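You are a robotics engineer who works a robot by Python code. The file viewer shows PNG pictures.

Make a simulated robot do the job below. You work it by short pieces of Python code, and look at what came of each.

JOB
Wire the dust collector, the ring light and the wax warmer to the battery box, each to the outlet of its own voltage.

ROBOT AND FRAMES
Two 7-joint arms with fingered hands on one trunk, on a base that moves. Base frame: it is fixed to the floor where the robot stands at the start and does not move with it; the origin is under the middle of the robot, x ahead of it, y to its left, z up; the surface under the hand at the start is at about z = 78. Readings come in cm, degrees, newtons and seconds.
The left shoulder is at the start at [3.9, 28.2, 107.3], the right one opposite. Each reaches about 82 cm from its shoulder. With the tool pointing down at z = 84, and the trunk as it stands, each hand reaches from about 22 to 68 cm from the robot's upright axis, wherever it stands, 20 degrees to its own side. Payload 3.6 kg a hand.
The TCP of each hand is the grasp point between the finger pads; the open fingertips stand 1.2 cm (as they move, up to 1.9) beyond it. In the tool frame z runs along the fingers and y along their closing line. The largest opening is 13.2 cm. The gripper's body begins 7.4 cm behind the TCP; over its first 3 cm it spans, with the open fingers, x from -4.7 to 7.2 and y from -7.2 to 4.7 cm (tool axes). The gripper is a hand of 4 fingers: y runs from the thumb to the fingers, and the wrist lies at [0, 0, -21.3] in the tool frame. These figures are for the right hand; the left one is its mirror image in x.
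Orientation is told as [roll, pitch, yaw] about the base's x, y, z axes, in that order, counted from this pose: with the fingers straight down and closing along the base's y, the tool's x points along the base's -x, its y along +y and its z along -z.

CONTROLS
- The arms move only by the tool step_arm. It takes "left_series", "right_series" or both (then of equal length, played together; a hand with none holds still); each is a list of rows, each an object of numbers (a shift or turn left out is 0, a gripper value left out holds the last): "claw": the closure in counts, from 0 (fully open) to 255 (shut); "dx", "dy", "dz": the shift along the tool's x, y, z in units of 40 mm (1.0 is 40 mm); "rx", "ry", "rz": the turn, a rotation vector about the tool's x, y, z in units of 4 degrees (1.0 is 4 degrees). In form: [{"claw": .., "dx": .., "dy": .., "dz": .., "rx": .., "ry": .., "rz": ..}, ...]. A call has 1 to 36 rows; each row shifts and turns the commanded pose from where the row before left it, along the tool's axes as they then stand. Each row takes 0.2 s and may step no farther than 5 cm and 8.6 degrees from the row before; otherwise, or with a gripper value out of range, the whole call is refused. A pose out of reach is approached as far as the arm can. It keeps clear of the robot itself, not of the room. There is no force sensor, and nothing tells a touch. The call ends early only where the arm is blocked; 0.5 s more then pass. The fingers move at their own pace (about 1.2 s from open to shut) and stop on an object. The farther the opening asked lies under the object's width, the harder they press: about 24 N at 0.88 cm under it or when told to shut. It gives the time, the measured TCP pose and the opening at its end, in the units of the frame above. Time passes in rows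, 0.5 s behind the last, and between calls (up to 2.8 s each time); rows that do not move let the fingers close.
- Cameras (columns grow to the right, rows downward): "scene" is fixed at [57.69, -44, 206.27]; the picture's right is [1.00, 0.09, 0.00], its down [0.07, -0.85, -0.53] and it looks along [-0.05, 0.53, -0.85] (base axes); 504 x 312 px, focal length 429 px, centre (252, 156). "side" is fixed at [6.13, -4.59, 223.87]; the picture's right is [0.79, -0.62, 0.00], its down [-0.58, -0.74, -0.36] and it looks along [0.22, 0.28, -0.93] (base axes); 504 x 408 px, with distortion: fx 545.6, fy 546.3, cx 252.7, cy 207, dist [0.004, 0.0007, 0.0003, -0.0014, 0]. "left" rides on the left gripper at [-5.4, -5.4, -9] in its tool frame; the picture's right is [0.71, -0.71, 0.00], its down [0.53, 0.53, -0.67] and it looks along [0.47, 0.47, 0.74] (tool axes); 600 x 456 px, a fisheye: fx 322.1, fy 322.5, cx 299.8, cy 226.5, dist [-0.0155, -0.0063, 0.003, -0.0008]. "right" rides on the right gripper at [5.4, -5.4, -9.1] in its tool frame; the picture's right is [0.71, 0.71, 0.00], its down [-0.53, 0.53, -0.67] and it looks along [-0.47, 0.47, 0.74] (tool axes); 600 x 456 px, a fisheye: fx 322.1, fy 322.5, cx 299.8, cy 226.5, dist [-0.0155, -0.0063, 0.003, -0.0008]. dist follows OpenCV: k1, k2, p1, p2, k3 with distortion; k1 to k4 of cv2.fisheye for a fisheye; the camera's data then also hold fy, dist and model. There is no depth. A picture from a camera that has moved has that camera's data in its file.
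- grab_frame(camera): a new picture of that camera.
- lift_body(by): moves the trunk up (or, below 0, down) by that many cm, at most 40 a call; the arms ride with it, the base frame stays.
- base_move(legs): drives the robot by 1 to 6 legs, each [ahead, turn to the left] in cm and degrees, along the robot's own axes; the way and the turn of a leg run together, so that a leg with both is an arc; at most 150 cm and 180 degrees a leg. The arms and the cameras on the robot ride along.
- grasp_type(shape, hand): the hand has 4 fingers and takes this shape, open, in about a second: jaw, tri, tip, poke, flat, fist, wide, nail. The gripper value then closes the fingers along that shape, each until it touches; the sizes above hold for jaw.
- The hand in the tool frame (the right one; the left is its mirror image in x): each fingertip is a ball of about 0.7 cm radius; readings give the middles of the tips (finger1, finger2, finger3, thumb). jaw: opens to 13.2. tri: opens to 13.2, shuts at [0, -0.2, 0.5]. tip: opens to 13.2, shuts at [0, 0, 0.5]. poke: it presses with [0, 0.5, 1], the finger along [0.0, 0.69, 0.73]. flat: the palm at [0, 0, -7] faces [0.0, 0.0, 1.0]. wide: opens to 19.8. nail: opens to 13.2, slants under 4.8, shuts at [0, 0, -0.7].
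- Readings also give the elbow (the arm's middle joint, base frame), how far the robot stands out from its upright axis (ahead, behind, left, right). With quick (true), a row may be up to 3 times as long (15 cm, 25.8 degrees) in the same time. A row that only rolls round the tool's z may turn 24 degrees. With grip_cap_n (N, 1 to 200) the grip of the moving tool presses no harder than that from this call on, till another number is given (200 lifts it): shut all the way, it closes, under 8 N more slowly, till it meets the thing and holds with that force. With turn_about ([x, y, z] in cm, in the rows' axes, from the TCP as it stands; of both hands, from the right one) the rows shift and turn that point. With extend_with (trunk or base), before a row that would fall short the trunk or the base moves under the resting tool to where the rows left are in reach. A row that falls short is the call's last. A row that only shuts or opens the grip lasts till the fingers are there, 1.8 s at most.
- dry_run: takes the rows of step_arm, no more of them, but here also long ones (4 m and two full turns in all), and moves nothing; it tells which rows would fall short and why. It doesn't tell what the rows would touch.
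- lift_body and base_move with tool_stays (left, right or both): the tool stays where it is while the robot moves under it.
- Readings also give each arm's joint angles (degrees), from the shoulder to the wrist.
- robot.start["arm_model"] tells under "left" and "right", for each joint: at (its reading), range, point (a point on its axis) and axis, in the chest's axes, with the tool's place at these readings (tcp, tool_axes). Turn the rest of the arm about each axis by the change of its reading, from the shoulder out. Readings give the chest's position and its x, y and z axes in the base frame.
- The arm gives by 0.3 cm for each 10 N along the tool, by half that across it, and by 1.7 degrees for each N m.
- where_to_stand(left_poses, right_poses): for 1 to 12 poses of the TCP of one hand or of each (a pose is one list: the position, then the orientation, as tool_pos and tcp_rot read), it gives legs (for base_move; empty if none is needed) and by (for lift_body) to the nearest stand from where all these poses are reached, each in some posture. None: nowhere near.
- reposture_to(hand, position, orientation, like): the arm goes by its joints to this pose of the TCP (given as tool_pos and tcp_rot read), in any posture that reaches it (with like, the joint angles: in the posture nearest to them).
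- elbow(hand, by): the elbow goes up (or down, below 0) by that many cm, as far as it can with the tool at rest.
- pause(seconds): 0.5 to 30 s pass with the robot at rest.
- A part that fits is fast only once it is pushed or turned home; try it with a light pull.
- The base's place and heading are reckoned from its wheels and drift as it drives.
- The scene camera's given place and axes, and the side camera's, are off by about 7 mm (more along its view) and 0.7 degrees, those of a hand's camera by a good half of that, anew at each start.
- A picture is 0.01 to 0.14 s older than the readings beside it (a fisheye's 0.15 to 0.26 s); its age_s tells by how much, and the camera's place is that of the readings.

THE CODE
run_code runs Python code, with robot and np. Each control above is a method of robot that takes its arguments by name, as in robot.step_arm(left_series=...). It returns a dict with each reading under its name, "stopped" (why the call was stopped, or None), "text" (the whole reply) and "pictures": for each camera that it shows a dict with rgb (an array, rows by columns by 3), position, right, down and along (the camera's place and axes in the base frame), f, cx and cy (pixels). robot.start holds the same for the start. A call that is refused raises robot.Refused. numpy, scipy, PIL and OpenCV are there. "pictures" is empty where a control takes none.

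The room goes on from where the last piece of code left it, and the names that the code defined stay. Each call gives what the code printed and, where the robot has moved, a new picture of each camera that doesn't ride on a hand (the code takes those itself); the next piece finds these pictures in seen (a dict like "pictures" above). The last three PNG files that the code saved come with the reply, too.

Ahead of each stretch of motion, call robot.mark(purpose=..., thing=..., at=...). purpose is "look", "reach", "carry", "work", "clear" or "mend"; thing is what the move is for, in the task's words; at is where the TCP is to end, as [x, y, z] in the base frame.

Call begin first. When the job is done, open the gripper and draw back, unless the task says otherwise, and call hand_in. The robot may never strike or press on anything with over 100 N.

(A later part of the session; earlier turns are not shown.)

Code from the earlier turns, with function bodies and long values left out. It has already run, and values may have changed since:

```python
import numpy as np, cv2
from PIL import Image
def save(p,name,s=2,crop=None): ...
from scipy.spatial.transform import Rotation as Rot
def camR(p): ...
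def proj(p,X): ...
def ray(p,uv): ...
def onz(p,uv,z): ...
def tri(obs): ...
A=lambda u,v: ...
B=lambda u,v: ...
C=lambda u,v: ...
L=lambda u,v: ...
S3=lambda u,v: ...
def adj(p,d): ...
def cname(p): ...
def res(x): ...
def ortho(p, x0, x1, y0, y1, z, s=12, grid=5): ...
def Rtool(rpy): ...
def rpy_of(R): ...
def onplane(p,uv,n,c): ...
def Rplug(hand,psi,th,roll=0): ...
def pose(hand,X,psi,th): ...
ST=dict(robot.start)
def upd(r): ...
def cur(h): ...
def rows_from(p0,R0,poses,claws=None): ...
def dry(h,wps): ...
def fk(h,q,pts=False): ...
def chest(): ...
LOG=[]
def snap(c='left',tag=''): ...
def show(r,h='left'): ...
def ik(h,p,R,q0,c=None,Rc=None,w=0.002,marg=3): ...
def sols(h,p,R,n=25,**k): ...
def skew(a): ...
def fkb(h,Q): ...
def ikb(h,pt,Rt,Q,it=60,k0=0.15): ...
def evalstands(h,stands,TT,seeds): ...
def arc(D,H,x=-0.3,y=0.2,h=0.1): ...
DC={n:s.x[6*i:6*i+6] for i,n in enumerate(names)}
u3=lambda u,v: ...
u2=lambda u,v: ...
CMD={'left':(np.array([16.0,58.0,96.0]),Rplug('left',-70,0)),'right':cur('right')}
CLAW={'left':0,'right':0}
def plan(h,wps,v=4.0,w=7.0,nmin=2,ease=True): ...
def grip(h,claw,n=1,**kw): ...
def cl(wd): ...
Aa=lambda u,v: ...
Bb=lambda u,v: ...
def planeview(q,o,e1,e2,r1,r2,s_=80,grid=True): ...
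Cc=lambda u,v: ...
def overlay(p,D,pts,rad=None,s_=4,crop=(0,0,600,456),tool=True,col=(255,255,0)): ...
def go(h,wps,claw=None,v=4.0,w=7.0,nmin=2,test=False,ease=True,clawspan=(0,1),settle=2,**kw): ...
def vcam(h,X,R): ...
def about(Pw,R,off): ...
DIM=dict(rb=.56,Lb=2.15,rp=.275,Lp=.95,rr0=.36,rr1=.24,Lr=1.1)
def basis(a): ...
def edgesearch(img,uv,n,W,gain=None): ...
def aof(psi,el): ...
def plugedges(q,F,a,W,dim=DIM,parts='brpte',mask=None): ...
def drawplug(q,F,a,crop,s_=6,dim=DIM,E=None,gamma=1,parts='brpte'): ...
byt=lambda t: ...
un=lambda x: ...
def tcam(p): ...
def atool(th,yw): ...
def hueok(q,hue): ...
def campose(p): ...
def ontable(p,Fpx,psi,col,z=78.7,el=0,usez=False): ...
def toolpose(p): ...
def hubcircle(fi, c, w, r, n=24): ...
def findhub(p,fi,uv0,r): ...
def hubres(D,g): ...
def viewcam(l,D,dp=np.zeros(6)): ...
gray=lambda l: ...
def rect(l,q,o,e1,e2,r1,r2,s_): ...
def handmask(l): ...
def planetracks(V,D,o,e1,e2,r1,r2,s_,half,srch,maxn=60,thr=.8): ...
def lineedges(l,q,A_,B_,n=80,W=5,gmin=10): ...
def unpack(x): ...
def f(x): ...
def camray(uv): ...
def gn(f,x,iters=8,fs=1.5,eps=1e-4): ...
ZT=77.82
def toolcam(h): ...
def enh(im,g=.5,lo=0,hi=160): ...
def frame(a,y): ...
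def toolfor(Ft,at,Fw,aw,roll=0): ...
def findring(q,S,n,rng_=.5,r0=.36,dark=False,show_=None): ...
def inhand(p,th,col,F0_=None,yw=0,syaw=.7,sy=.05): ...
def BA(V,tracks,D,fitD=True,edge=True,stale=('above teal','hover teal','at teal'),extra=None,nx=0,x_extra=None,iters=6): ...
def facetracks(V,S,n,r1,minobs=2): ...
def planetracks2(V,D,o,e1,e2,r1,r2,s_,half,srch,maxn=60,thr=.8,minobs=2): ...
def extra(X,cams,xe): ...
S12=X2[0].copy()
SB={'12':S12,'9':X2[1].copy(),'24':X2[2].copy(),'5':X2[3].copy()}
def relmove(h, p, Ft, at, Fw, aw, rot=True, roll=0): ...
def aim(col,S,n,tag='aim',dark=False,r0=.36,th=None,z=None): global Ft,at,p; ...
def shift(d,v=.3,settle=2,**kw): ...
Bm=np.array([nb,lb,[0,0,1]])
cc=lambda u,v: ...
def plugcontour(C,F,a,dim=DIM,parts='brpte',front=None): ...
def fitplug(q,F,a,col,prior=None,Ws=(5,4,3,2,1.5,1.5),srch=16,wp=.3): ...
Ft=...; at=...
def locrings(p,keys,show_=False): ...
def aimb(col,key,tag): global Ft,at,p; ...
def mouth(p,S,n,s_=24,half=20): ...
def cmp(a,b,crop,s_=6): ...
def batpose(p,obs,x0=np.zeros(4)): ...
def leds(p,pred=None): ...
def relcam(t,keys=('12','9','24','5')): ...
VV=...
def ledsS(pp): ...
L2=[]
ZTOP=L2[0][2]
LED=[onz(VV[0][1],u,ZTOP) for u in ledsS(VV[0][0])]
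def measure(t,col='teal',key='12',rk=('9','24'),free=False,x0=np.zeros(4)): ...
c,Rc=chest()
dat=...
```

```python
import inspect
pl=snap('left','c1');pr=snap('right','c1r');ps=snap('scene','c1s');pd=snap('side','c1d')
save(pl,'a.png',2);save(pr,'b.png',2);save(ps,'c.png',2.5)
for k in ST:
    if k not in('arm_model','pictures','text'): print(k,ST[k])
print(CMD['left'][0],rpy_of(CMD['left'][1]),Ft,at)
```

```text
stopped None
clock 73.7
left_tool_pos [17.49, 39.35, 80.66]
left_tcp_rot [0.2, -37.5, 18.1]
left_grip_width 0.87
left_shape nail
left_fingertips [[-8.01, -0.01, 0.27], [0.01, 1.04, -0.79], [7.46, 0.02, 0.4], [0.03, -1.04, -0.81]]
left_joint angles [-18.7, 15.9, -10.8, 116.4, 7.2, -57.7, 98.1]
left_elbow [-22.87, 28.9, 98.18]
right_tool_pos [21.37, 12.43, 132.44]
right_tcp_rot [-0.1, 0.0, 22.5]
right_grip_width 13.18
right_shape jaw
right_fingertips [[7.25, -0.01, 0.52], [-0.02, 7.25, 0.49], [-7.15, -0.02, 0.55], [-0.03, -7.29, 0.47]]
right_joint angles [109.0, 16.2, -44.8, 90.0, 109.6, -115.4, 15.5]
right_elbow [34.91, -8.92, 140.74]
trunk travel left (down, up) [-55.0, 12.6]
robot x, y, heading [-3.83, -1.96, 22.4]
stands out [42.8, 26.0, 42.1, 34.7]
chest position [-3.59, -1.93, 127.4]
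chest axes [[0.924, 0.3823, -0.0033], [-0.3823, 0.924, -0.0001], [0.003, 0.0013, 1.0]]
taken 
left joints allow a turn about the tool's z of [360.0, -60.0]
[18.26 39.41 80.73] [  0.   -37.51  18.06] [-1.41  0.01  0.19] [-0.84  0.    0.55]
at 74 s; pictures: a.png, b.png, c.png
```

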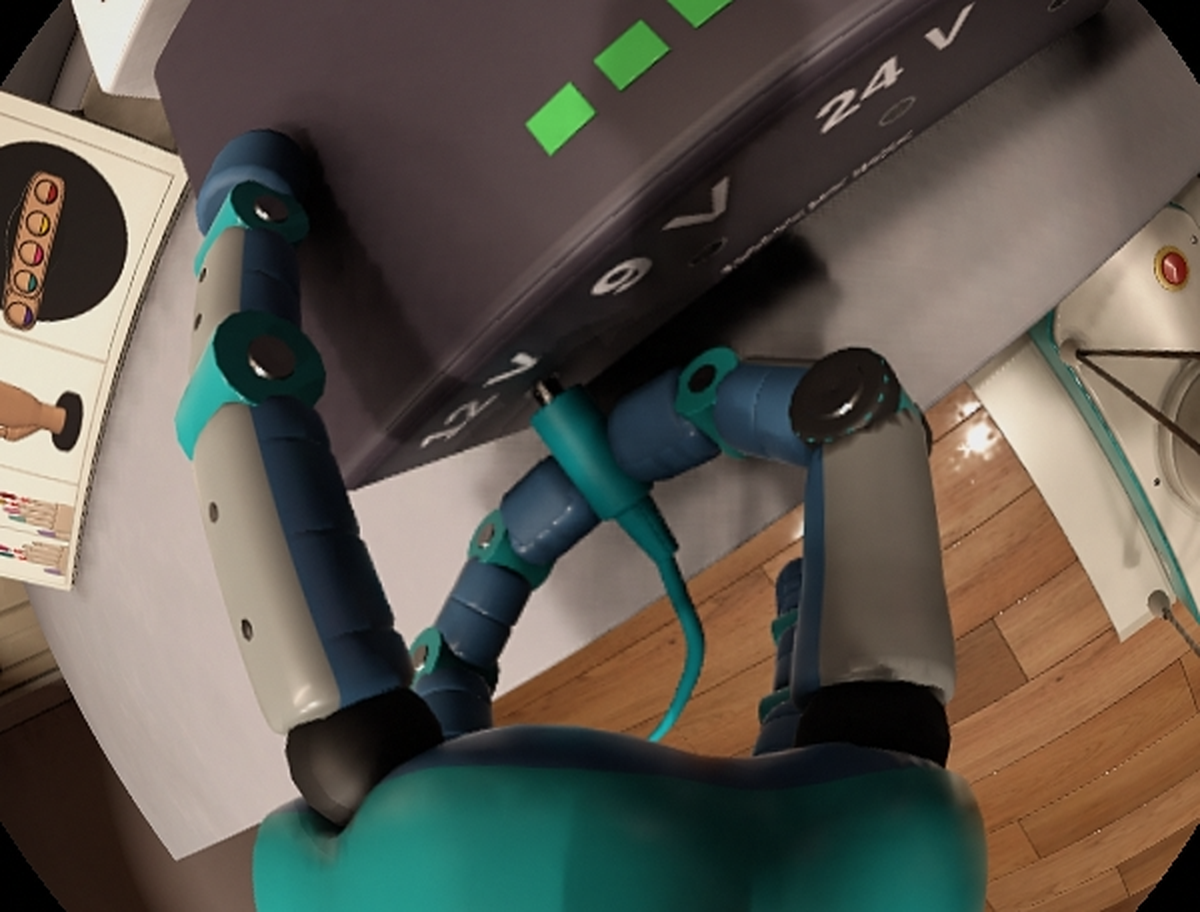

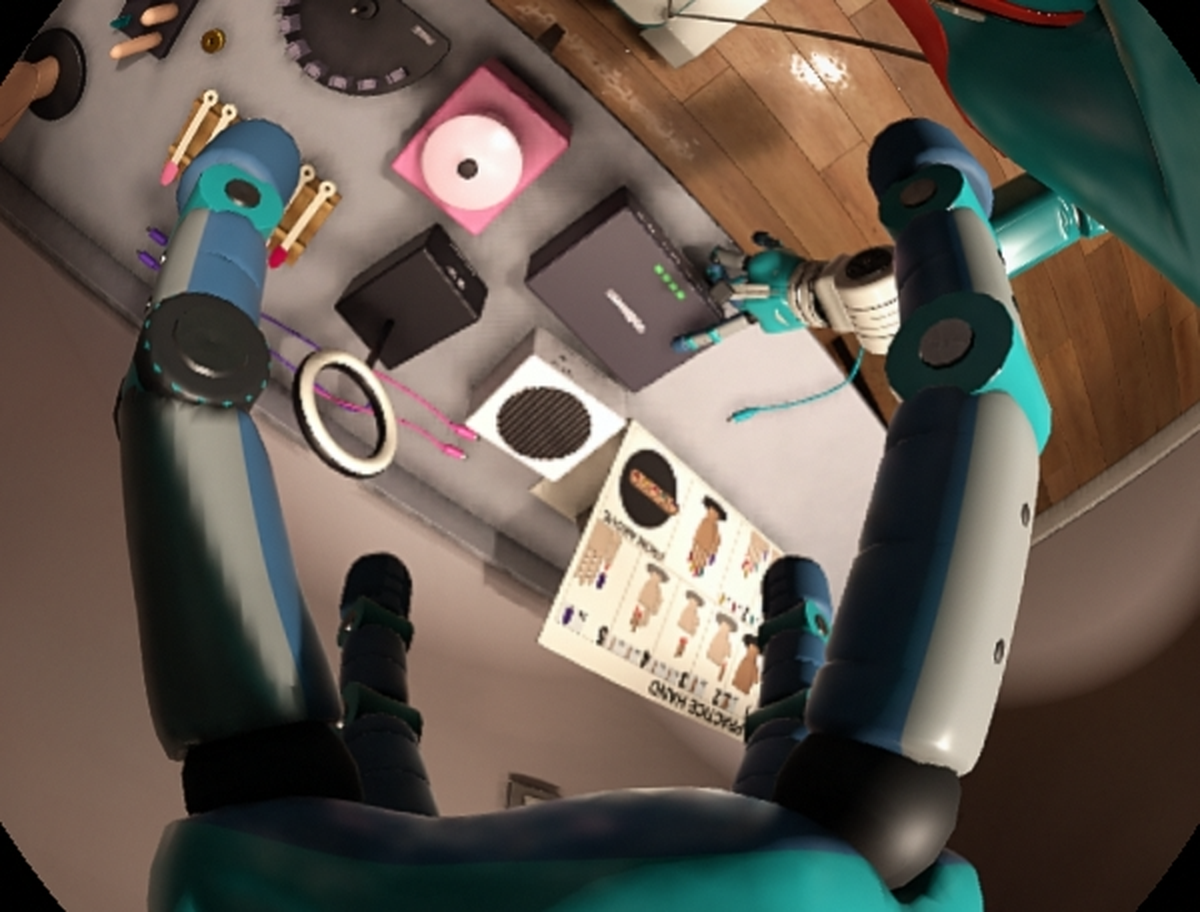

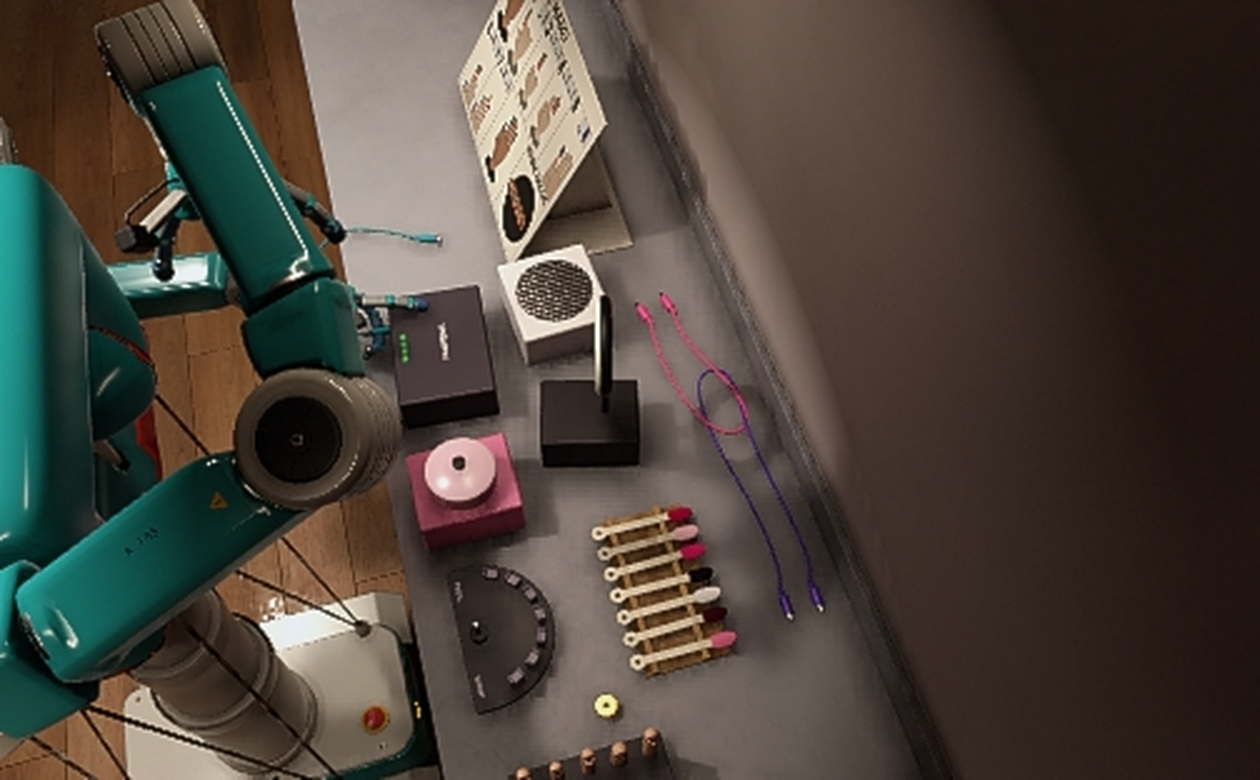

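```python
for p_ in LOG[-30:]:
    if p_['cam']=='left':
        tp,tR=p_['tp'],p_['tR'];f1=tp+tR@p_['tips'][0];f3=tp+tR@p_['tips'][2]
        print(p_['i'],p_['tag'],Bm@(tp-S12),rpy_of(tR),p_['tips'][0],p_['tips'][2],p_['tips'][1],p_['tips'][3],'f1z %.2f'%f1[2],'f3',(Bm@(f3-S12)))
print(DIM,LED)
```

```text
23 bat view [-6.67 -8.07  2.51] [ -0.1 -49.   18.2] [-7.65 -0.05  0.37] [ 7.64 -0.06  0.45] [-0.06  0.51  0.58] [ 0.06 -0.26  0.5 ] f1z 89.35 f3 [-11.34  -8.14  -3.55]
26 nail hover [-2.08 12.55  0.42] [ -0.3 -42.1   0.1] [-9.39 -0.03 -0.72] [ 9.69 -0.05 -1.02] [ 0.    1.8  -0.74] [-0.01 -1.91 -0.73] f1z 88.56 f3 [-9.58 14.94 -5.31]
27 nail low [-2.37 12.31 -2.94] [ -0.3 -42.1   0.1] [-9.31 -0.03 -0.7 ] [ 9.69 -0.05 -1.02] [ 0.    1.8  -0.74] [-0.01 -1.91 -0.73] f1z 85.13 f3 [-9.88 14.7  -8.67]
28 nail low2 [-1.85 12.32 -3.18] [ -0.1 -42.3   0.1] [-9.31 -0.03 -0.7 ] [ 9.69 -0.05 -1.02] [ 0.    1.8  -0.74] [ 0.03 -1.77 -0.72] f1z 84.91 f3 [-9.33 14.7  -8.94]
29 nail closed [-1.86 12.27 -3.22] [  0.  -42.2   0. ] [-8.99  0.05 -0.39] [ 9.11  0.07 -0.57] [-0.01  1.1  -0.85] [-0.06 -1.15 -0.79] f1z 84.42 f3 [-8.62 14.55 -8.91]
30 nail lifted [-1.92 12.25 -1.31] [ -0.2 -42.1  -0. ] [-8.6   0.06 -0.25] [ 8.43 -0.05 -0.09] [ 0.01  1.14 -0.57] [-0.02 -1.07 -0.77] f1z 85.95 f3 [-7.94 14.16 -6.89]
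31 pre12 [-3.94  0.42 -0.68] [  0.1 -39.9  19.9] [-8.6   0.06 -0.25] [ 8.43 -0.05 -0.09] [ 0.01  1.14 -0.57] [-0.02 -1.07 -0.77] f1z 86.34 f3 [-10.46   0.16  -6.01]
32 aim [-2.37  0.02 -0.13] [ -0.  -39.5  18.7] [-8.6   0.06 -0.25] [ 8.43 -0.05 -0.09] [ 0.01  1.14 -0.57] [-0.02 -1.07 -0.77] f1z 86.84 f3 [-8.93 -0.1  -5.42]
33 in half [-1.5  -0.06 -0.18] [ -0.1 -39.5  18.7] [-8.6   0.06 -0.25] [ 8.67  0.   -0.24] [ 0.01  1.14 -0.57] [ 0.   -0.95 -0.84] f1z 86.79 f3 [-8.35 -0.13 -5.5 ]
34 back [-1.06 11.75 -1.98] [ -0.3 -30.1  12.2] [-7.93  0.02  0.18] [8.27 0.03 0.13] [-0.03  0.47 -0.77] [-0.02 -0.31 -0.7 ] f1z 83.15 f3 [-8.11 12.51 -6.24]
37 above A [-3.29 -0.34 -0.03] [  0.1 -43.8 -10. ] [-9.61 -0.03 -0.94] [ 9.59  0.07 -0.92] [ 0.08  1.9  -0.71] [-0.01 -1.96 -0.68] f1z 88.61 f3 [-9.93  3.28 -6.  ]
38 at A [-2.5  -0.73 -2.74] [ -0.1 -52.9 -11.2] [-9.61 -0.03 -0.94] [ 9.59  0.07 -0.92] [ 0.08  1.9  -0.71] [-0.01 -1.96 -0.68] f1z 86.80 f3 [-8.15  2.53 -9.83]
39 A 8N [-2.56 -0.69 -3.01] [  0.1 -52.8 -11.4] [-9.61 -0.03 -0.94] [ 9.59  0.07 -0.92] [-0.03  1.12 -0.59] [-0.06 -1.14 -0.65] f1z 86.52 f3 [ -8.21   2.58 -10.09]
40 A 18N [-2.53 -0.73 -3.  ] [ -0.  -53.  -11.3] [-8.79 -0.11 -0.24] [ 7.91 -0.05  0.35] [-0.01  0.95 -0.69] [ 0.03 -1.04 -0.81] f1z 85.47 f3 [-6.46  1.43 -9.52]
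41 pre12b [-3.91  0.01 -0.36] [  0.2 -37.7  17.9] [-7.88  0.02  0.21] [7.46 0.02 0.4 ] [-0.01  0.95 -0.69] [ 0.03 -1.04 -0.81] f1z 85.60 f3 [-9.57  0.05 -5.23]
42 aim2 [-2.62  0.21 -0.6 ] [  0.1 -37.8  18.1] [-8.01 -0.01  0.27] [7.46 0.02 0.4 ] [-0.01  0.95 -0.69] [ 0.03 -1.04 -0.81] f1z 85.41 f3 [-8.27  0.23 -5.48]
43 push1 [-2.04 -0.   -0.64] [  0.1 -37.8  18.1] [-8.01 -0.01  0.27] [7.46 0.02 0.4 ] [ 0.01  1.04 -0.79] [ 0.03 -1.04 -0.81] f1z 85.37 f3 [-7.69  0.02 -5.52]
44 push2 [-1.86  0.03 -0.6 ] [ -0.  -37.7  18.1] [-8.01 -0.01  0.27] [7.46 0.02 0.4 ] [ 0.01  1.04 -0.79] [ 0.03 -1.04 -0.81] f1z 85.39 f3 [-7.52  0.05 -5.47]
45 push3 [-1.46  0.13 -0.65] [  0.2 -37.5  18.1] [-8.01 -0.01  0.27] [7.46 0.02 0.4 ] [ 0.01  1.04 -0.79] [ 0.03 -1.04 -0.81] f1z 85.32 f3 [-7.14  0.16 -5.5 ]
49 c1 [-1.46  0.13 -0.65] [  0.2 -37.5  18.1] [-8.01 -0.01  0.27] [7.46 0.02 0.4 ] [ 0.01  1.04 -0.79] [ 0.03 -1.04 -0.81] f1z 85.32 f3 [-7.14  0.16 -5.5 ]
{'rb': 0.6, 'Lb': 2.3, 'rp': 0.25, 'Lp': 0.96, 'rr0': 0.43, 'rr1': 0.26, 'Lr': 1.25} [array([21.88, 36.2 , 84.73]), array([22.26, 35.05, 84.73]), array([22.63, 33.9 , 84.73]), array([23.  , 32.77, 84.73])]
at 74 s; pictures: none, as the robot has not moved
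```

```python
for t in ['aim2','push1','push2','push3','c1']:
    try: xb=measure(t,x0=np.array([.2,.25,0,-1.3]) if t in('push3','c1') else np.zeros(4))
    except Exception as e: print(t,e)
ims=[cv2.resize(enh(byt(t)['rgb'][160:250,230:320],.6,0,200),None,fx=5,fy=5,interpolation=cv2.INTER_CUBIC) for t in ['aim2','push1','push2','push3','c1']]
ims.append(np.zeros_like(ims[0]))
Image.fromarray(np.vstack([np.hstack(ims[:3]),np.hstack(ims[3:])])).save('a.png')
```

```text
aim2 3 box [-0.01  0.08  0.02] yaw -0.04 res 0.3 F [-1.3   0.1  -0.01] a deg [0.24 0.52] image-plane angle -0.45 tcp [-2.67  0.13 -0.56]
push1 3 box [-0.02  0.01  0.03] yaw -0.05 res 0.6 F [-0.79 -0.   -0.05] a deg [0.31 3.52] image-plane angle -1.99 tcp [-2.12 -0.02 -0.64]
push2 4 box [-0.02  0.   -0.01] yaw 0.12 res 1.2 F [-0.56  0.   -0.02] a deg [0.24 1.82] image-plane angle -1.09 tcp [-1.83 -0.01 -0.61]
push3 4 box [ 0.33  0.21 -0.01] yaw -1.37 res 0.8 F [-0.45 -0.03 -0.01] a deg [3.59 0.79] image-plane angle -3.51 tcp [-1.68 -0.13 -0.6 ]
c1 4 box [ 0.33  0.21 -0.01] yaw -1.36 res 0.6 F [-0.45 -0.03 -0.01] a deg [3.53 0.89] image-plane angle -3.51 tcp [-1.68 -0.13 -0.6 ]
at 74 s; pictures: a.png
```

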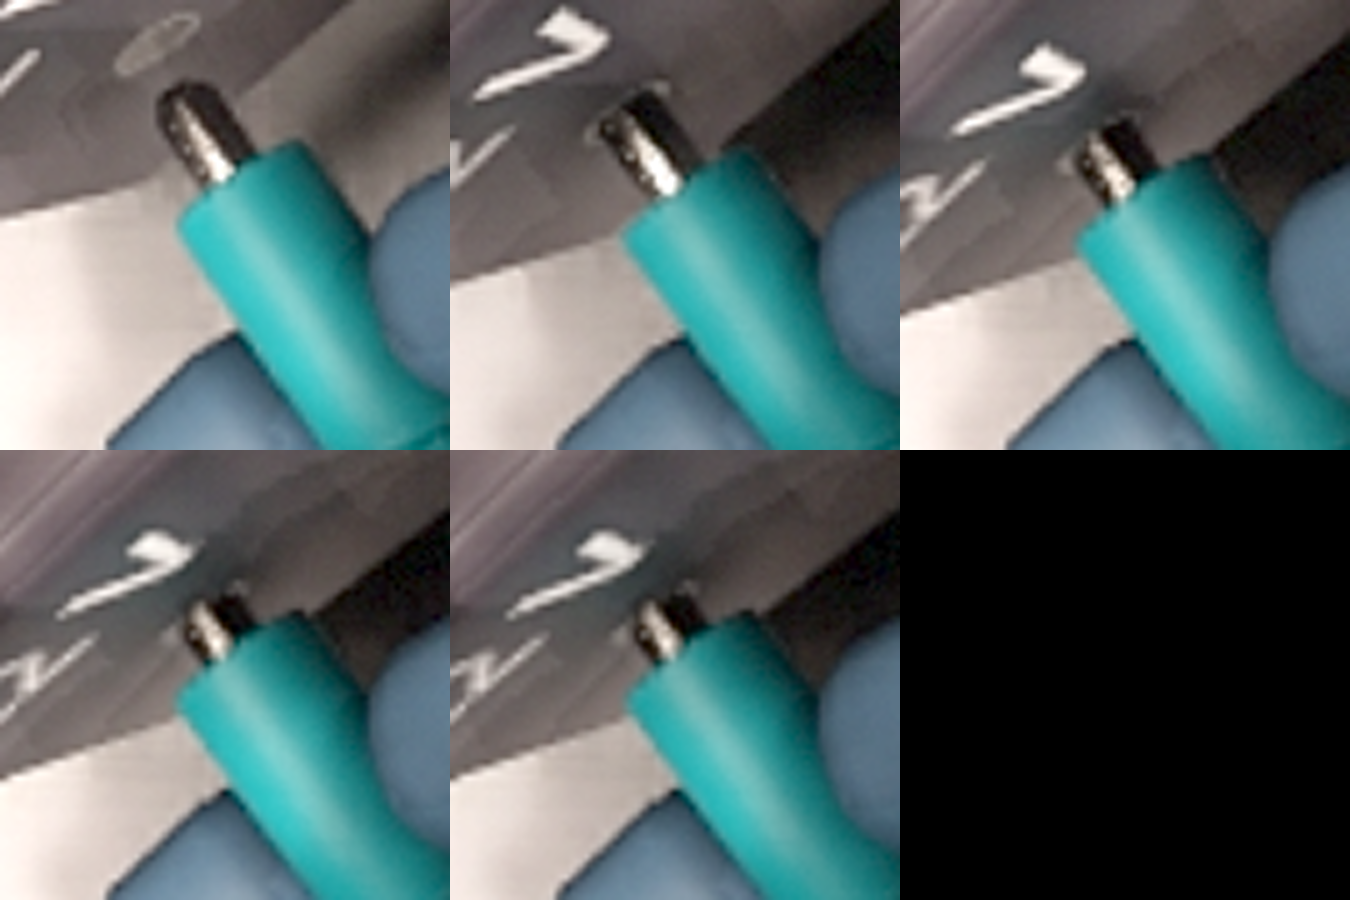

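```python
def boxframe(x,key='12'):
    Rz=Rot.from_euler('z',x[3],degrees=True);S_=S12+Rz.apply(SB[key]-S12)+x[:3]*[1,1,0];n_=aof(18.1+x[3],0)
    return S_,np.array([n_,np.cross([0,0,1],n_),[0,0,1]])
S_,B_=boxframe(xb)
X=S_+B_.T@[-1.66,-.02,-.58]
robot.mark(purpose='work',thing='teal plug in the 12 V outlet',at=list(map(float,X)))
go('left',[(X,Rplug('left',18.1+xb[3],38.2))],v=.25,nmin=3,settle=3)
snap('left','unl1');xb=measure('unl1',x0=xb);print(B_@(cur('left')[0]-S_))
def strip(tags,box=(230,160,320,250),f=5,name='a.png'):
    ims=[cv2.resize(enh(byt(t)['rgb'][box[1]:box[3],box[0]:box[2]],.6,0,200),None,fx=f,fy=f,interpolation=cv2.INTER_CUBIC) for t in tags]
    Image.fromarray(np.hstack(ims)).save(name)
strip(['c1','unl1'],(220,150,360,290))
```

```text
stopped: None | t 75.2 left [17.55, 39.42, 80.66] [0.1, -38.4, 16.8] w 0.84 q [-19.3, 17.1, -10.8, 116.4, 8.9, -56.0, 96.9] elbow [-23.52, 29.6, 98.48] chest [-3.34, -2.01, 127.33]
["left joints allow a turn about the tool's z of: [360.0, -70.0]"]
  lag [-0.04 -0.06 -0.07] [ 0.13 -0.17  0.12] tips [[-8.01, -0.01, 0.27], [0.01, 1.04, -0.79], [7.46, 0.02, 0.4], [0.03, -1.04, -0.81]]
unl1 4 box [0.33 0.12 0.02] yaw -1.28 res 0.8 F [-0.43  0.   -0.  ] a deg [0.32 0.97] image-plane angle -0.76 tcp [-1.72 -0.01 -0.58]
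[-1.71 -0.07 -0.65]
at 75 s; pictures: scene, side, a.png
```

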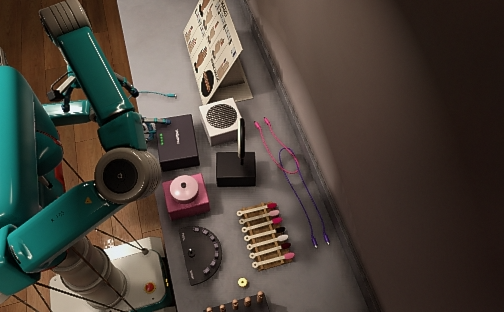

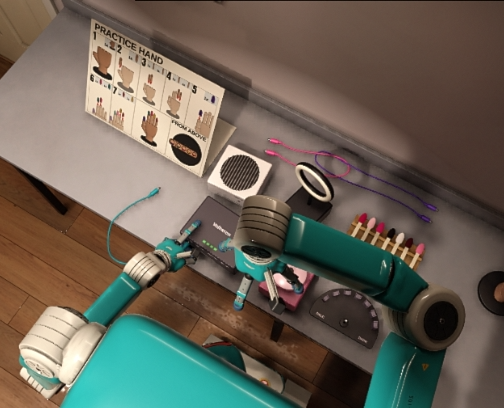

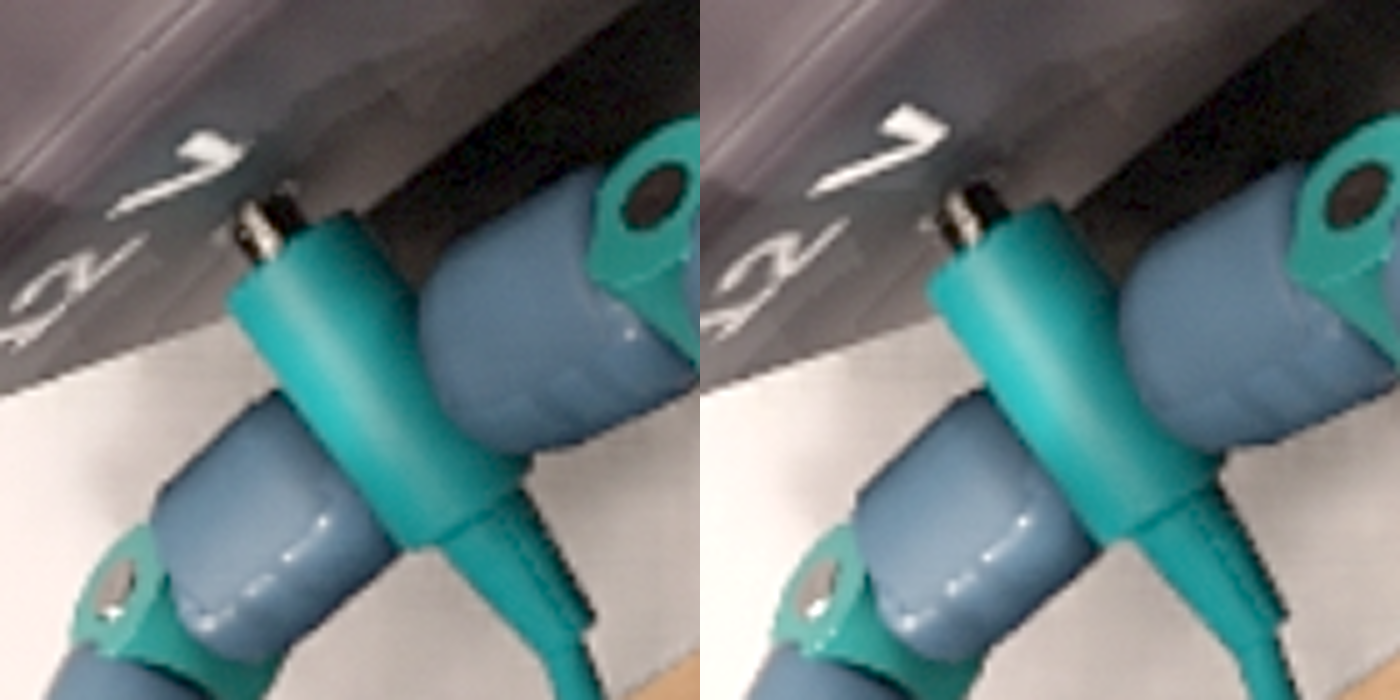

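```python
S_,B_=boxframe(xb)
robot.mark(purpose='work',thing='teal plug in the 12 V outlet',at=list(map(float,CMD['left'][0]+B_[0]*.55)))
shift(B_[0]*.55,v=.2,settle=3)
snap('left','push4');xb=measure('push4',x0=xb);print(B_@(cur('left')[0]-S_),B_@(CMD['left'][0]-S_))
strip(['unl1','push4'],(220,150,360,290))
```

```text
stopped: None | t 76.7 left [17.59, 39.46, 80.62] [0.1, -38.3, 16.7] w 0.9 q [-19.0, 17.1, -10.8, 116.1, 9.0, -56.0, 96.8] elbow [-23.34, 29.77, 98.68] chest [-3.46, -1.93, 127.34]
["left joints allow a turn about the tool's z of: [360.0, -70.0]"]
  lag [-0.52 -0.18 -0.11] [ 0.1  -0.07  0.02] tips [[-8.01, -0.01, 0.27], [0.01, 1.04, -0.79], [7.46, 0.02, 0.4], [0.03, -1.04, -0.81]]
push4 4 box [0.34 0.12 0.02] yaw -1.40 res 0.5 F [-0.44  0.01 -0.01] a deg [-0.4  2.2] image-plane angle -0.72 tcp [-1.68  0.01 -0.62]
[-1.66  0.05 -0.69] [-1.11  0.07 -0.58]
at 77 s; pictures: scene, side, a.png
```

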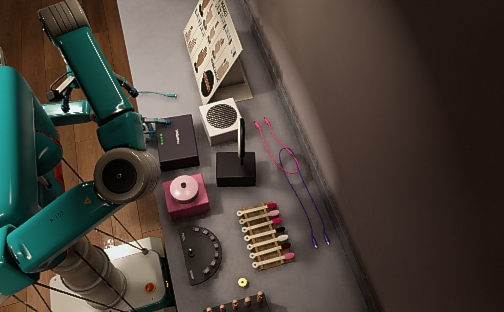

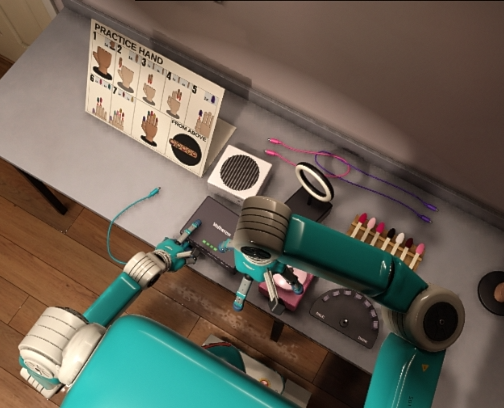

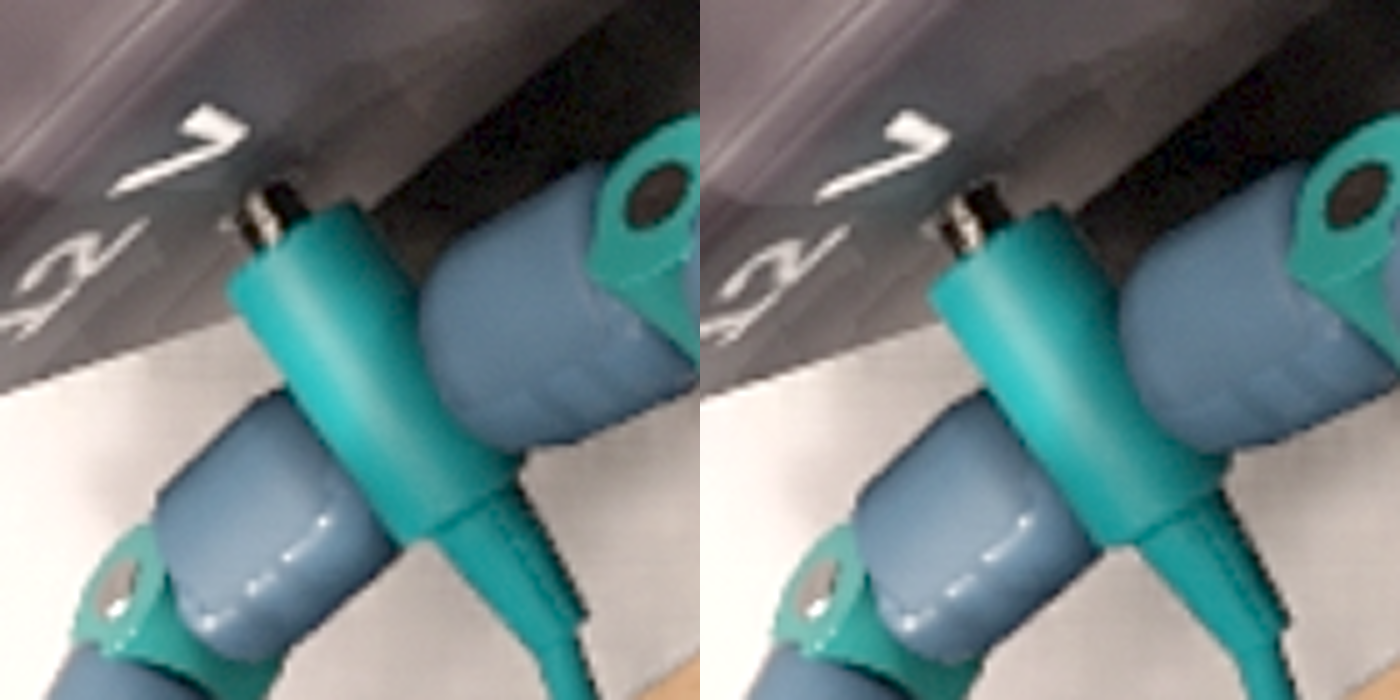

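```python
robot.mark(purpose='work',thing='teal plug in the 12 V outlet (light pull)',at=list(map(float,CMD['left'][0]-B_[0]*.85)))
shift(-B_[0]*.85,v=.25,settle=3)
snap('left','pull1');xb=measure('pull1',x0=xb);print(B_@(cur('left')[0]-S_),B_@(CMD['left'][0]-S_))
strip(['push4','pull1'],(220,150,360,290))
```

```text
stopped: None | t 78.4 left [17.46, 39.38, 80.73] [0.0, -38.3, 16.7] w 0.76 q [-19.7, 17.1, -10.7, 116.8, 8.9, -55.9, 96.8] elbow [-23.6, 29.48, 98.48] chest [-3.22, -1.92, 127.31]
["left joints allow a turn about the tool's z of: [360.0, -70.0]"]
  lag [ 0.16 -0.02  0.  ] [ 0.03 -0.1  -0.04] tips [[-7.91, 0.02, 0.25], [0.01, 1.0, -0.69], [7.46, 0.02, 0.4], [-0.02, -1.0, -0.72]]
pull1 4 box [0.35 0.11 0.02] yaw -1.46 res 0.8 F [-0.44  0.02 -0.  ] a deg [0.01 0.98] image-plane angle -0.48 tcp [-1.86  0.01 -0.48]
[-1.81  0.01 -0.58] [-1.96  0.07 -0.58]
at 78 s; pictures: scene, side, a.png
```

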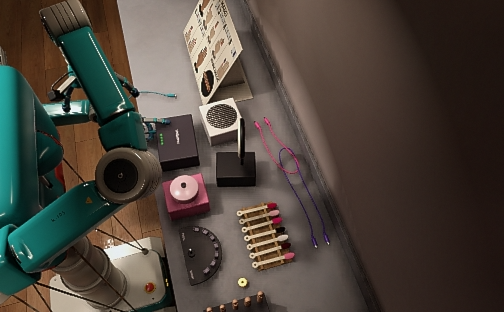

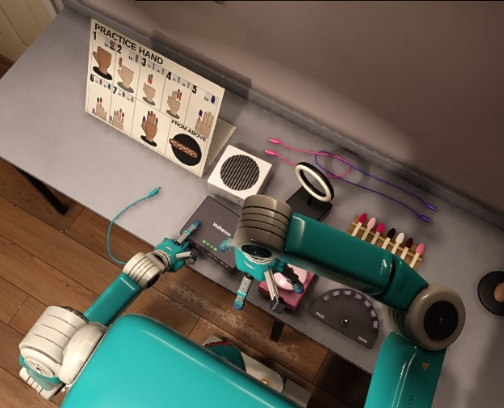

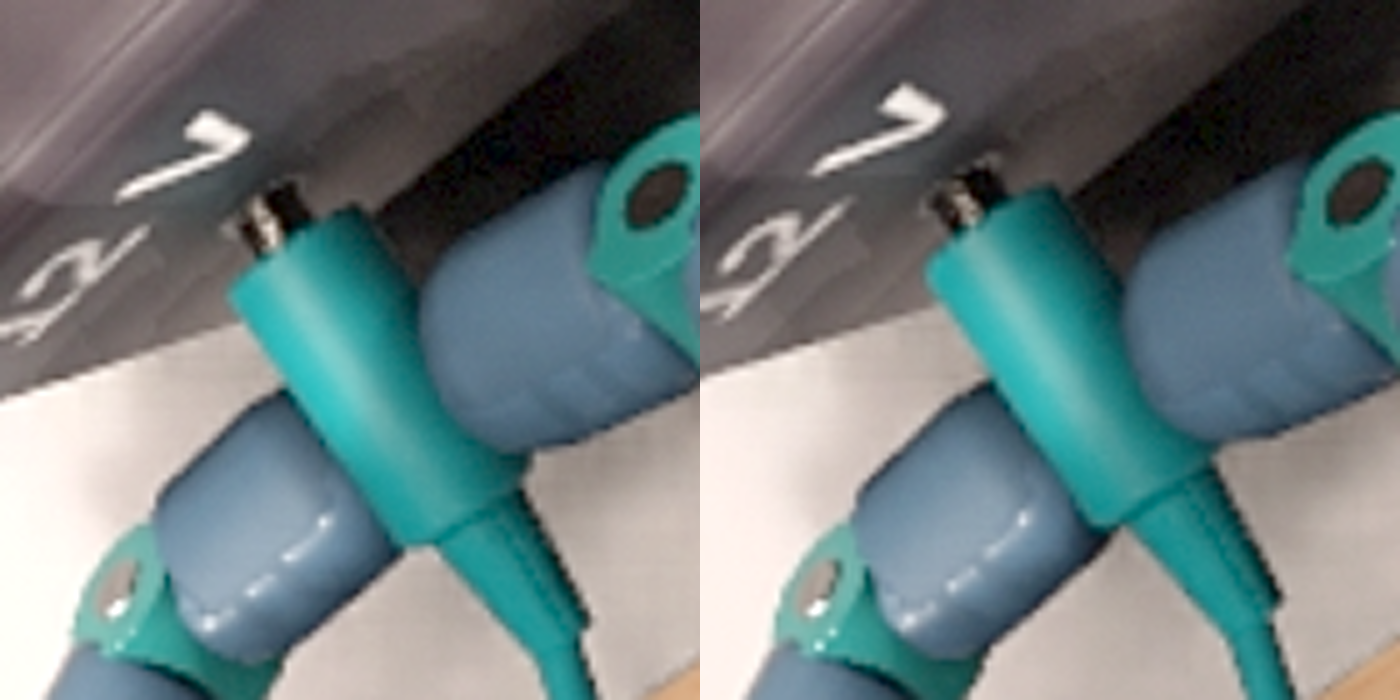

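```python
CMD['right']=cur('right');CLAW['right']=0
S_,B_=boxframe(xb)
def Rz_(yaw,pitch=0,roll=0): return Rtool([roll,pitch,yaw])
Pst=S_+B_.T@[7.0,-7.5,0];Pst[2]=86.3;print(Pst)
for yaw in (16.7,40,61.7):
    print(yaw,dry('right',[(Pst+[0,0,20],Rz_(yaw)),(Pst,Rz_(yaw))]))
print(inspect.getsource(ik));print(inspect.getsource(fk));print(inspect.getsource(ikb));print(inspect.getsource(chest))
am=robot.start['arm_model'];print(am['right'])
# finger geometry from hand cameras
def onplane_t(p,uv,axis):
    q=tcam(p);d=ray(q,np.array(uv,float));C=q['position'];t=-C[axis]/d[axis];return C+t*d
print('nail thumb joints',[onplane_t(pl,np.array(u)/2,0) for u in [(703,377),(842,405),(880,730)]])
print('nail spare joints',[onplane_t(pl,np.array(u)/2,1) for u in [(268,208),(272,358),(350,760)]])
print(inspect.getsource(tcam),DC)
```

```text
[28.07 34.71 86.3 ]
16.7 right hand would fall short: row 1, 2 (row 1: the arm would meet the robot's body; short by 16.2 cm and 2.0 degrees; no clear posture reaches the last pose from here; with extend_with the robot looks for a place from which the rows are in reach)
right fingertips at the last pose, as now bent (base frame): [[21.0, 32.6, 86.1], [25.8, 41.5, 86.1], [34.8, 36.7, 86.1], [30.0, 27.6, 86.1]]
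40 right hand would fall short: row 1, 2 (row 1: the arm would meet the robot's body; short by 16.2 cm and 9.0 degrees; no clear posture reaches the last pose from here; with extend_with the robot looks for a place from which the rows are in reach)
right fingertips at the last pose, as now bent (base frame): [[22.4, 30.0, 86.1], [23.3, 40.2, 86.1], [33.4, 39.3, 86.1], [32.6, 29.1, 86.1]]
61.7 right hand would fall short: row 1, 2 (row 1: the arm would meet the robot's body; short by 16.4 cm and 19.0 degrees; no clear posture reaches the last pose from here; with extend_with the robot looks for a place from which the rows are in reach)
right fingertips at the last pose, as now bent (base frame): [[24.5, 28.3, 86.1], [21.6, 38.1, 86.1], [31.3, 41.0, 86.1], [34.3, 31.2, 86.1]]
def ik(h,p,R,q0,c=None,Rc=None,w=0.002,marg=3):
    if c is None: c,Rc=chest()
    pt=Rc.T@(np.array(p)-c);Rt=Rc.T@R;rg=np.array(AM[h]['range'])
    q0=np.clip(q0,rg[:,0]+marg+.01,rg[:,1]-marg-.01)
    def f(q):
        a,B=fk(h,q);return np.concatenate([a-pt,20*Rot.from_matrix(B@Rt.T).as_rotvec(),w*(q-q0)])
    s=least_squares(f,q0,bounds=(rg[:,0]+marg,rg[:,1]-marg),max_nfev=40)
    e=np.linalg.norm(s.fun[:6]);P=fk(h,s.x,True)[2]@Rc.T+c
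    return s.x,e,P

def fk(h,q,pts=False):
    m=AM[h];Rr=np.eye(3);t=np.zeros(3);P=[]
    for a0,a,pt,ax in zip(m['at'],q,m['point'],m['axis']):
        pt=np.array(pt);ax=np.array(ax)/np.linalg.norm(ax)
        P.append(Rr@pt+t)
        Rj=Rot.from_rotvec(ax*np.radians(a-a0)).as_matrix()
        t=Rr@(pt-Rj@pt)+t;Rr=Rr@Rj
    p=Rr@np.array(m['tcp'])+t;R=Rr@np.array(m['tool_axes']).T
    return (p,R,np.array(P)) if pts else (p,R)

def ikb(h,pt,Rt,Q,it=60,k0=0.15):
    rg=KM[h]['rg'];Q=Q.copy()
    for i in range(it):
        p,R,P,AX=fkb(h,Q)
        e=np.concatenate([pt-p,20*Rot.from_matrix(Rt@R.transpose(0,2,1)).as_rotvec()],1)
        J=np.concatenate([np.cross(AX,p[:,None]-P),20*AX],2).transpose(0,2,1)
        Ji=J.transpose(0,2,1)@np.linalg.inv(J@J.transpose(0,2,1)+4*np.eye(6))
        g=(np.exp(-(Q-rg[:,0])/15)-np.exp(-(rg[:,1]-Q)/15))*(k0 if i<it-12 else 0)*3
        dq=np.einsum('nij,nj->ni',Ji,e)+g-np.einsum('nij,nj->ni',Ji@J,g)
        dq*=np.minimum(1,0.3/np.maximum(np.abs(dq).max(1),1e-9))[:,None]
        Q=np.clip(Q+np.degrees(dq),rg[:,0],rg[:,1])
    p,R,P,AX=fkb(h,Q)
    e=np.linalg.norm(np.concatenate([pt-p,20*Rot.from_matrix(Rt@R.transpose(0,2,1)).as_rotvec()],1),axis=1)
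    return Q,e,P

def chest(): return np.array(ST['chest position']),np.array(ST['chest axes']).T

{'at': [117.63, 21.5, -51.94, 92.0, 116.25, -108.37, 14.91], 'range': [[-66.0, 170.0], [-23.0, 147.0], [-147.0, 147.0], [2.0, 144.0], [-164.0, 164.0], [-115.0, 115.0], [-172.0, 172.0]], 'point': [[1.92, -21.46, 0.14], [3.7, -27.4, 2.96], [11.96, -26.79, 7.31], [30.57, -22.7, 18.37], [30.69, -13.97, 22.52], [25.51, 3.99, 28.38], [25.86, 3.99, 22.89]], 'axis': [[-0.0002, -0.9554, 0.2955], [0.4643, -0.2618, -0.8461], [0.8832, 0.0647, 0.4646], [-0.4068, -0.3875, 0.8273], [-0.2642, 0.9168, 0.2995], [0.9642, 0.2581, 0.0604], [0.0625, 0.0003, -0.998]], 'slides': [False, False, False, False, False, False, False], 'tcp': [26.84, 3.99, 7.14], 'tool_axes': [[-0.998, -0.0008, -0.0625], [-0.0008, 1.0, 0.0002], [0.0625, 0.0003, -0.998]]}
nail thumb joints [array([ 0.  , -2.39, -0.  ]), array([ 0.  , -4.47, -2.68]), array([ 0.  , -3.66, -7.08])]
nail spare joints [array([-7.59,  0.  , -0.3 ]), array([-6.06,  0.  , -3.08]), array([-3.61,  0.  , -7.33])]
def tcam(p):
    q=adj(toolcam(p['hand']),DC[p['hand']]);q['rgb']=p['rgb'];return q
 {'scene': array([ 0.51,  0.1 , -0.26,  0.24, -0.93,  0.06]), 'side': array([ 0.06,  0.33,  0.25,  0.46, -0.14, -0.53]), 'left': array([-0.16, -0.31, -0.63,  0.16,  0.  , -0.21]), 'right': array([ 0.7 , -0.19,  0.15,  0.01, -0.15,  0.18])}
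at 78 s; pictures: scene, side
```

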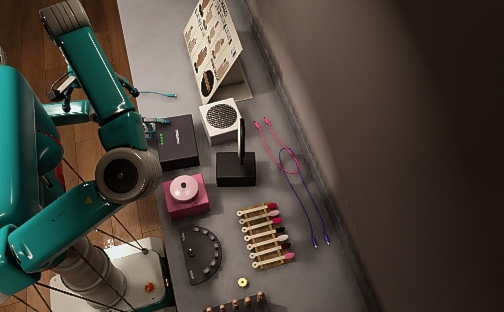

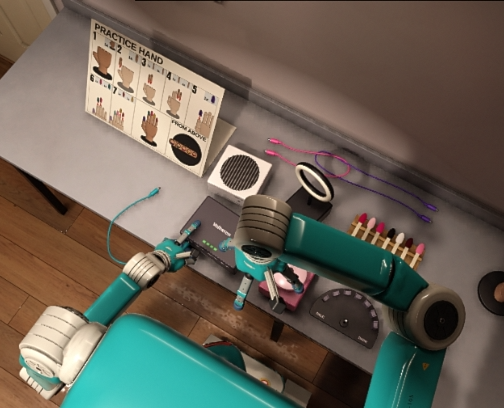

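```python
def Rlean(bearing,tilt,yaw):
    ax=aof(bearing-90,0)
    return Rot.from_rotvec(ax*np.radians(tilt)).as_matrix()@Rtool([0,0,yaw])
print(Rlean(70,40,22)[:,2])
Pc=S_+B_.T@[7.0,-6.5,0];Pc[2]=86.0
for tl in (30,45,55):
  for br in (60,80):
    for yaw in (22,65):
        R=Rlean(br,tl,yaw);t=dry('right',[(Pc+[-3,-10,14],R),(Pc,R)])
        print(tl,br,yaw,t.split('\n')[0][:200])
print(robot.start['text'][:3000])
```

```text
[ 0.22  0.6  -0.77]
30 60 22 right hand would fall short: row 2 (row 2: the arm would meet the robot's body; short by 7.6 cm and 0.0 degrees; the last pose is in reach with the trunk moved by -45.0 cm; with extend_with the robot 
30 60 65 right hand would fall short: row 2 (row 2: the arm would meet the robot's body; short by 7.6 cm and 0.0 degrees; the last pose is in reach with the trunk moved by -40.0 cm; with extend_with the robot 
30 80 22 right hand would fall short: row 2 (row 2: the arm would meet the robot's body; short by 4.4 cm and 0.0 degrees; the last pose is in reach with the trunk moved by -15.0 cm; with extend_with the robot 
30 80 65 right hand would fall short: row 2 (row 2: the arm would meet the robot's body; short by 4.4 cm and 0.0 degrees; the last pose is in reach with the trunk moved by -15.0 cm; with extend_with the robot 
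45 60 22 right hand would fall short: row 2 (row 2: the arm would meet the robot's body; short by 5.5 cm and 0.0 degrees; the last pose is in reach with the trunk moved by -15.0 cm; with extend_with the robot 
45 60 65 right hand would fall short: row 2 (row 2: the arm would meet the robot's body; short by 5.5 cm and 0.0 degrees; the last pose is in reach with the trunk moved by -15.0 cm; with extend_with the robot 
45 80 22 right hand would fall short: row 2 (row 2: the arm would meet the robot's body; short by 0.6 cm and 0.0 degrees; the last pose is in reach with the trunk moved by -5.0 cm; with extend_with the robot l
45 80 65 right hand would fall short: row 2 (row 2: the arm would meet the robot's body; short by 0.8 cm and 0.0 degrees; the last pose is in reach with the trunk moved by -5.0 cm; with extend_with the robot l
55 60 22 right hand would fall short: row 2 (row 2: the arm would meet the robot's body; short by 4.4 cm and 0.0 degrees; the last pose is in reach with the trunk moved by -10.0 cm; with extend_with the robot 
55 60 65 right hand would fall short: row 2 (row 2: the arm would meet the robot's body; short by 5.5 cm and 0.0 degrees; the last pose is in reach with the trunk moved by -10.0 cm; with extend_with the robot 
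55 80 22 every row is in reach
55 80 65 every row is in reach
clock: 0.0
left_tool_pos: [29.08, 41.97, 113.69]
left_tcp_rot: [0.0, -0.1, -0.1]
left_grip_width: 13.19
left_shape: jaw
left_fingertips: [[-7.37, -0.04, 0.52], [0.08, 7.31, 0.5], [7.29, -0.01, 0.55], [0.04, -7.35, 0.52]]
left_joint angles: [16.6, 120.0, 20.5, 108.5, -48.8, 108.2, -57.3]
left_elbow: [5.32, 54.68, 124.21]
right_tool_pos: [28.69, 4.0, 112.47]
right_tcp_rot: [0.0, 0.0, 0.0]
right_grip_width: 13.18
right_shape: jaw
right_fingertips: [[7.25, -0.01, 0.52], [-0.02, 7.25, 0.49], [-7.15, -0.02, 0.55], [-0.03, -7.29, 0.47]]
right_joint angles: [117.6, 21.5, -51.9, 92.0, 116.2, -108.4, 14.9]
right_elbow: [33.14, -22.55, 123.78]
trunk travel left (down, up): [-35.0, 32.6]
robot x, y, heading: [-0.3, 0.21, 0.1]
stands out: [40.0, 25.0, 62.3, 34.3]
chest position: [1.39, 0.05, 107.27]
chest axes: [[0.998, 0.0, -0.0632], [0.0, 1.0, -0.0001], [0.0632, 0.0001, 0.998]]
at 78 s; pictures: scene, side
```

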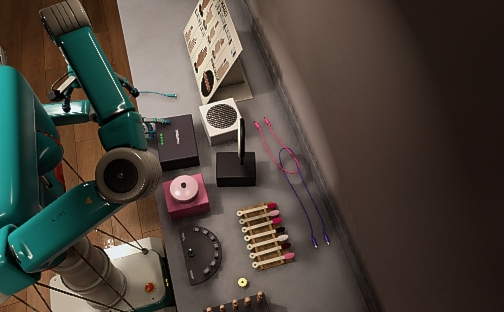

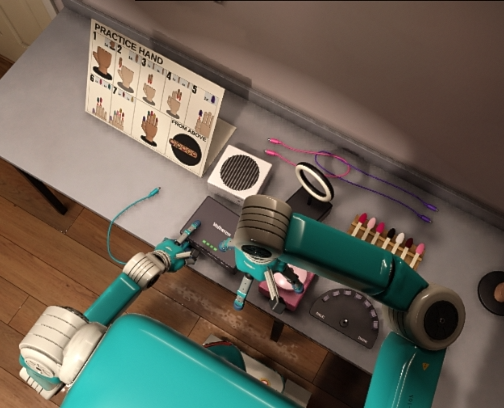

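```python
ZTOP=84.73
def steady_pose(P,bearing,tilt,k,rad=4.7,press=0):
    # P: point between the two lower fingertips on the top; k: which diagonal (0: camera toward the robot)
    R=Rlean(bearing,tilt,bearing-135+90*k)
    tips=np.array([[rad,0,.5],[0,rad,.5],[-rad,0,.5],[0,-rad,.5]])@R.T
    lo=tips[np.argsort(tips[:,2])[:2]].mean(0)
    return np.array(P)+[0,0,.75-press]-lo,R
Pt=S_+B_.T@[7.0,-7.3,0];Pt[2]=ZTOP
for tl in (35,42,48):
  for br in (90,100,107):
    for k in (0,):
        X,R=steady_pose(Pt,br,tl,k);t=dry('right',[(X+[0,-4,12],R),(X,R),(X-[0,0,1.5],R)])
        q_,e_,P_=ik('right',X,R,[60,20,-40,50,60,-30,0])
        print(tl,br,k,X,t.split('\n')[0][:150],q_.round(0),round(e_,2),P_[3],P_[5])
```

```text
35 90 0 [28.01 37.34 87.8 ] right hand would fall short: row 2, 3 (row 2: the arm would meet the robot's body; short by 4.6 cm and 0.0 degrees; the last pose is in reach with the [ 62. -20. -61.  35.  50. -44.  39.] 0.0 [ 23.88  -2.51 112.79] [ 28.02  25.13 105.23]
35 100 0 [27.59 37.3  87.8 ] right hand would fall short: row 2, 3 (row 2: the arm would meet the robot's body; short by 5.1 cm and 0.0 degrees; the last pose is in reach with the [ 67. -20. -70.  28.  74. -41.  21.] 0.01 [ 24.26  -1.55 114.69] [ 29.71  25.26 105.23]
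35 107 0 [27.3  37.23 87.8 ] right hand would fall short: row 2, 3 (row 2: the arm would meet the robot's body; short by 5.6 cm and 0.0 degrees; the last pose is in reach with the [ 73. -20. -87.  24. 103. -38.   6.] 0.28 [ 24.44  -0.77 116.34] [ 30.73  25.22 105.26]
42 90 0 [28.01 37.03 88.08] right hand would fall short: row 2, 3 (row 2: the arm would meet the robot's body; short by 1.4 cm and 0.0 degrees; the last pose is in reach with the [ 53. -16. -57.  46.  41. -42.  39.] 0.0 [ 24.42  -5.38 109.48] [ 28.02  22.79 103.89]
42 100 0 [27.64 37.   88.08] right hand would fall short: row 2, 3 (row 2: the arm would meet the robot's body; short by 2.1 cm and 0.0 degrees; the last pose is in reach with the [ 58. -15. -60.  40.  60. -40.  21.] 0.0 [ 25.38  -4.66 111.07] [ 30.12  22.98 103.89]
42 107 0 [27.39 36.94 88.08] right hand would fall short: row 2, 3 (row 2: the arm would meet the robot's body; short by 3.0 cm and 0.0 degrees; the last pose is in reach with the [ 59. -18. -55.  33.  68. -43.   4.] 0.0 [ 24.83  -3.67 111.92] [ 31.56  23.32 103.89]
48 90 0 [28.01 36.75 88.28] right hand would fall short: row 3 (row 3: the arm would meet the robot's body; short by 0.7 cm and 0.0 degrees; the last pose is in reach with the tr [ 48. -13. -56.  51.  38. -37.  38.] 0.01 [ 24.44  -7.36 107.48] [ 28.02  20.93 102.52]
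48 100 0 [27.69 36.72 88.28] right hand would fall short: row 2, 3 (row 2: the arm would meet the robot's body; short by 0.4 cm and 0.0 degrees; the last pose is in reach with the [ 53. -13. -59.  46.  60. -36.  18.] 0.0 [ 25.79  -6.65 109.15] [ 30.44  21.15 102.52]
48 107 0 [27.47 36.67 88.28] right hand would fall short: row 2, 3 (row 2: the arm would meet the robot's body; short by 1.3 cm and 0.0 degrees; the last pose is in reach with the [ 55. -14. -55.  39.  70. -39.   0.] 0.0 [ 25.46  -5.62 110.  ] [ 32.1   21.55 102.53]
at 78 s; pictures: scene, side
```

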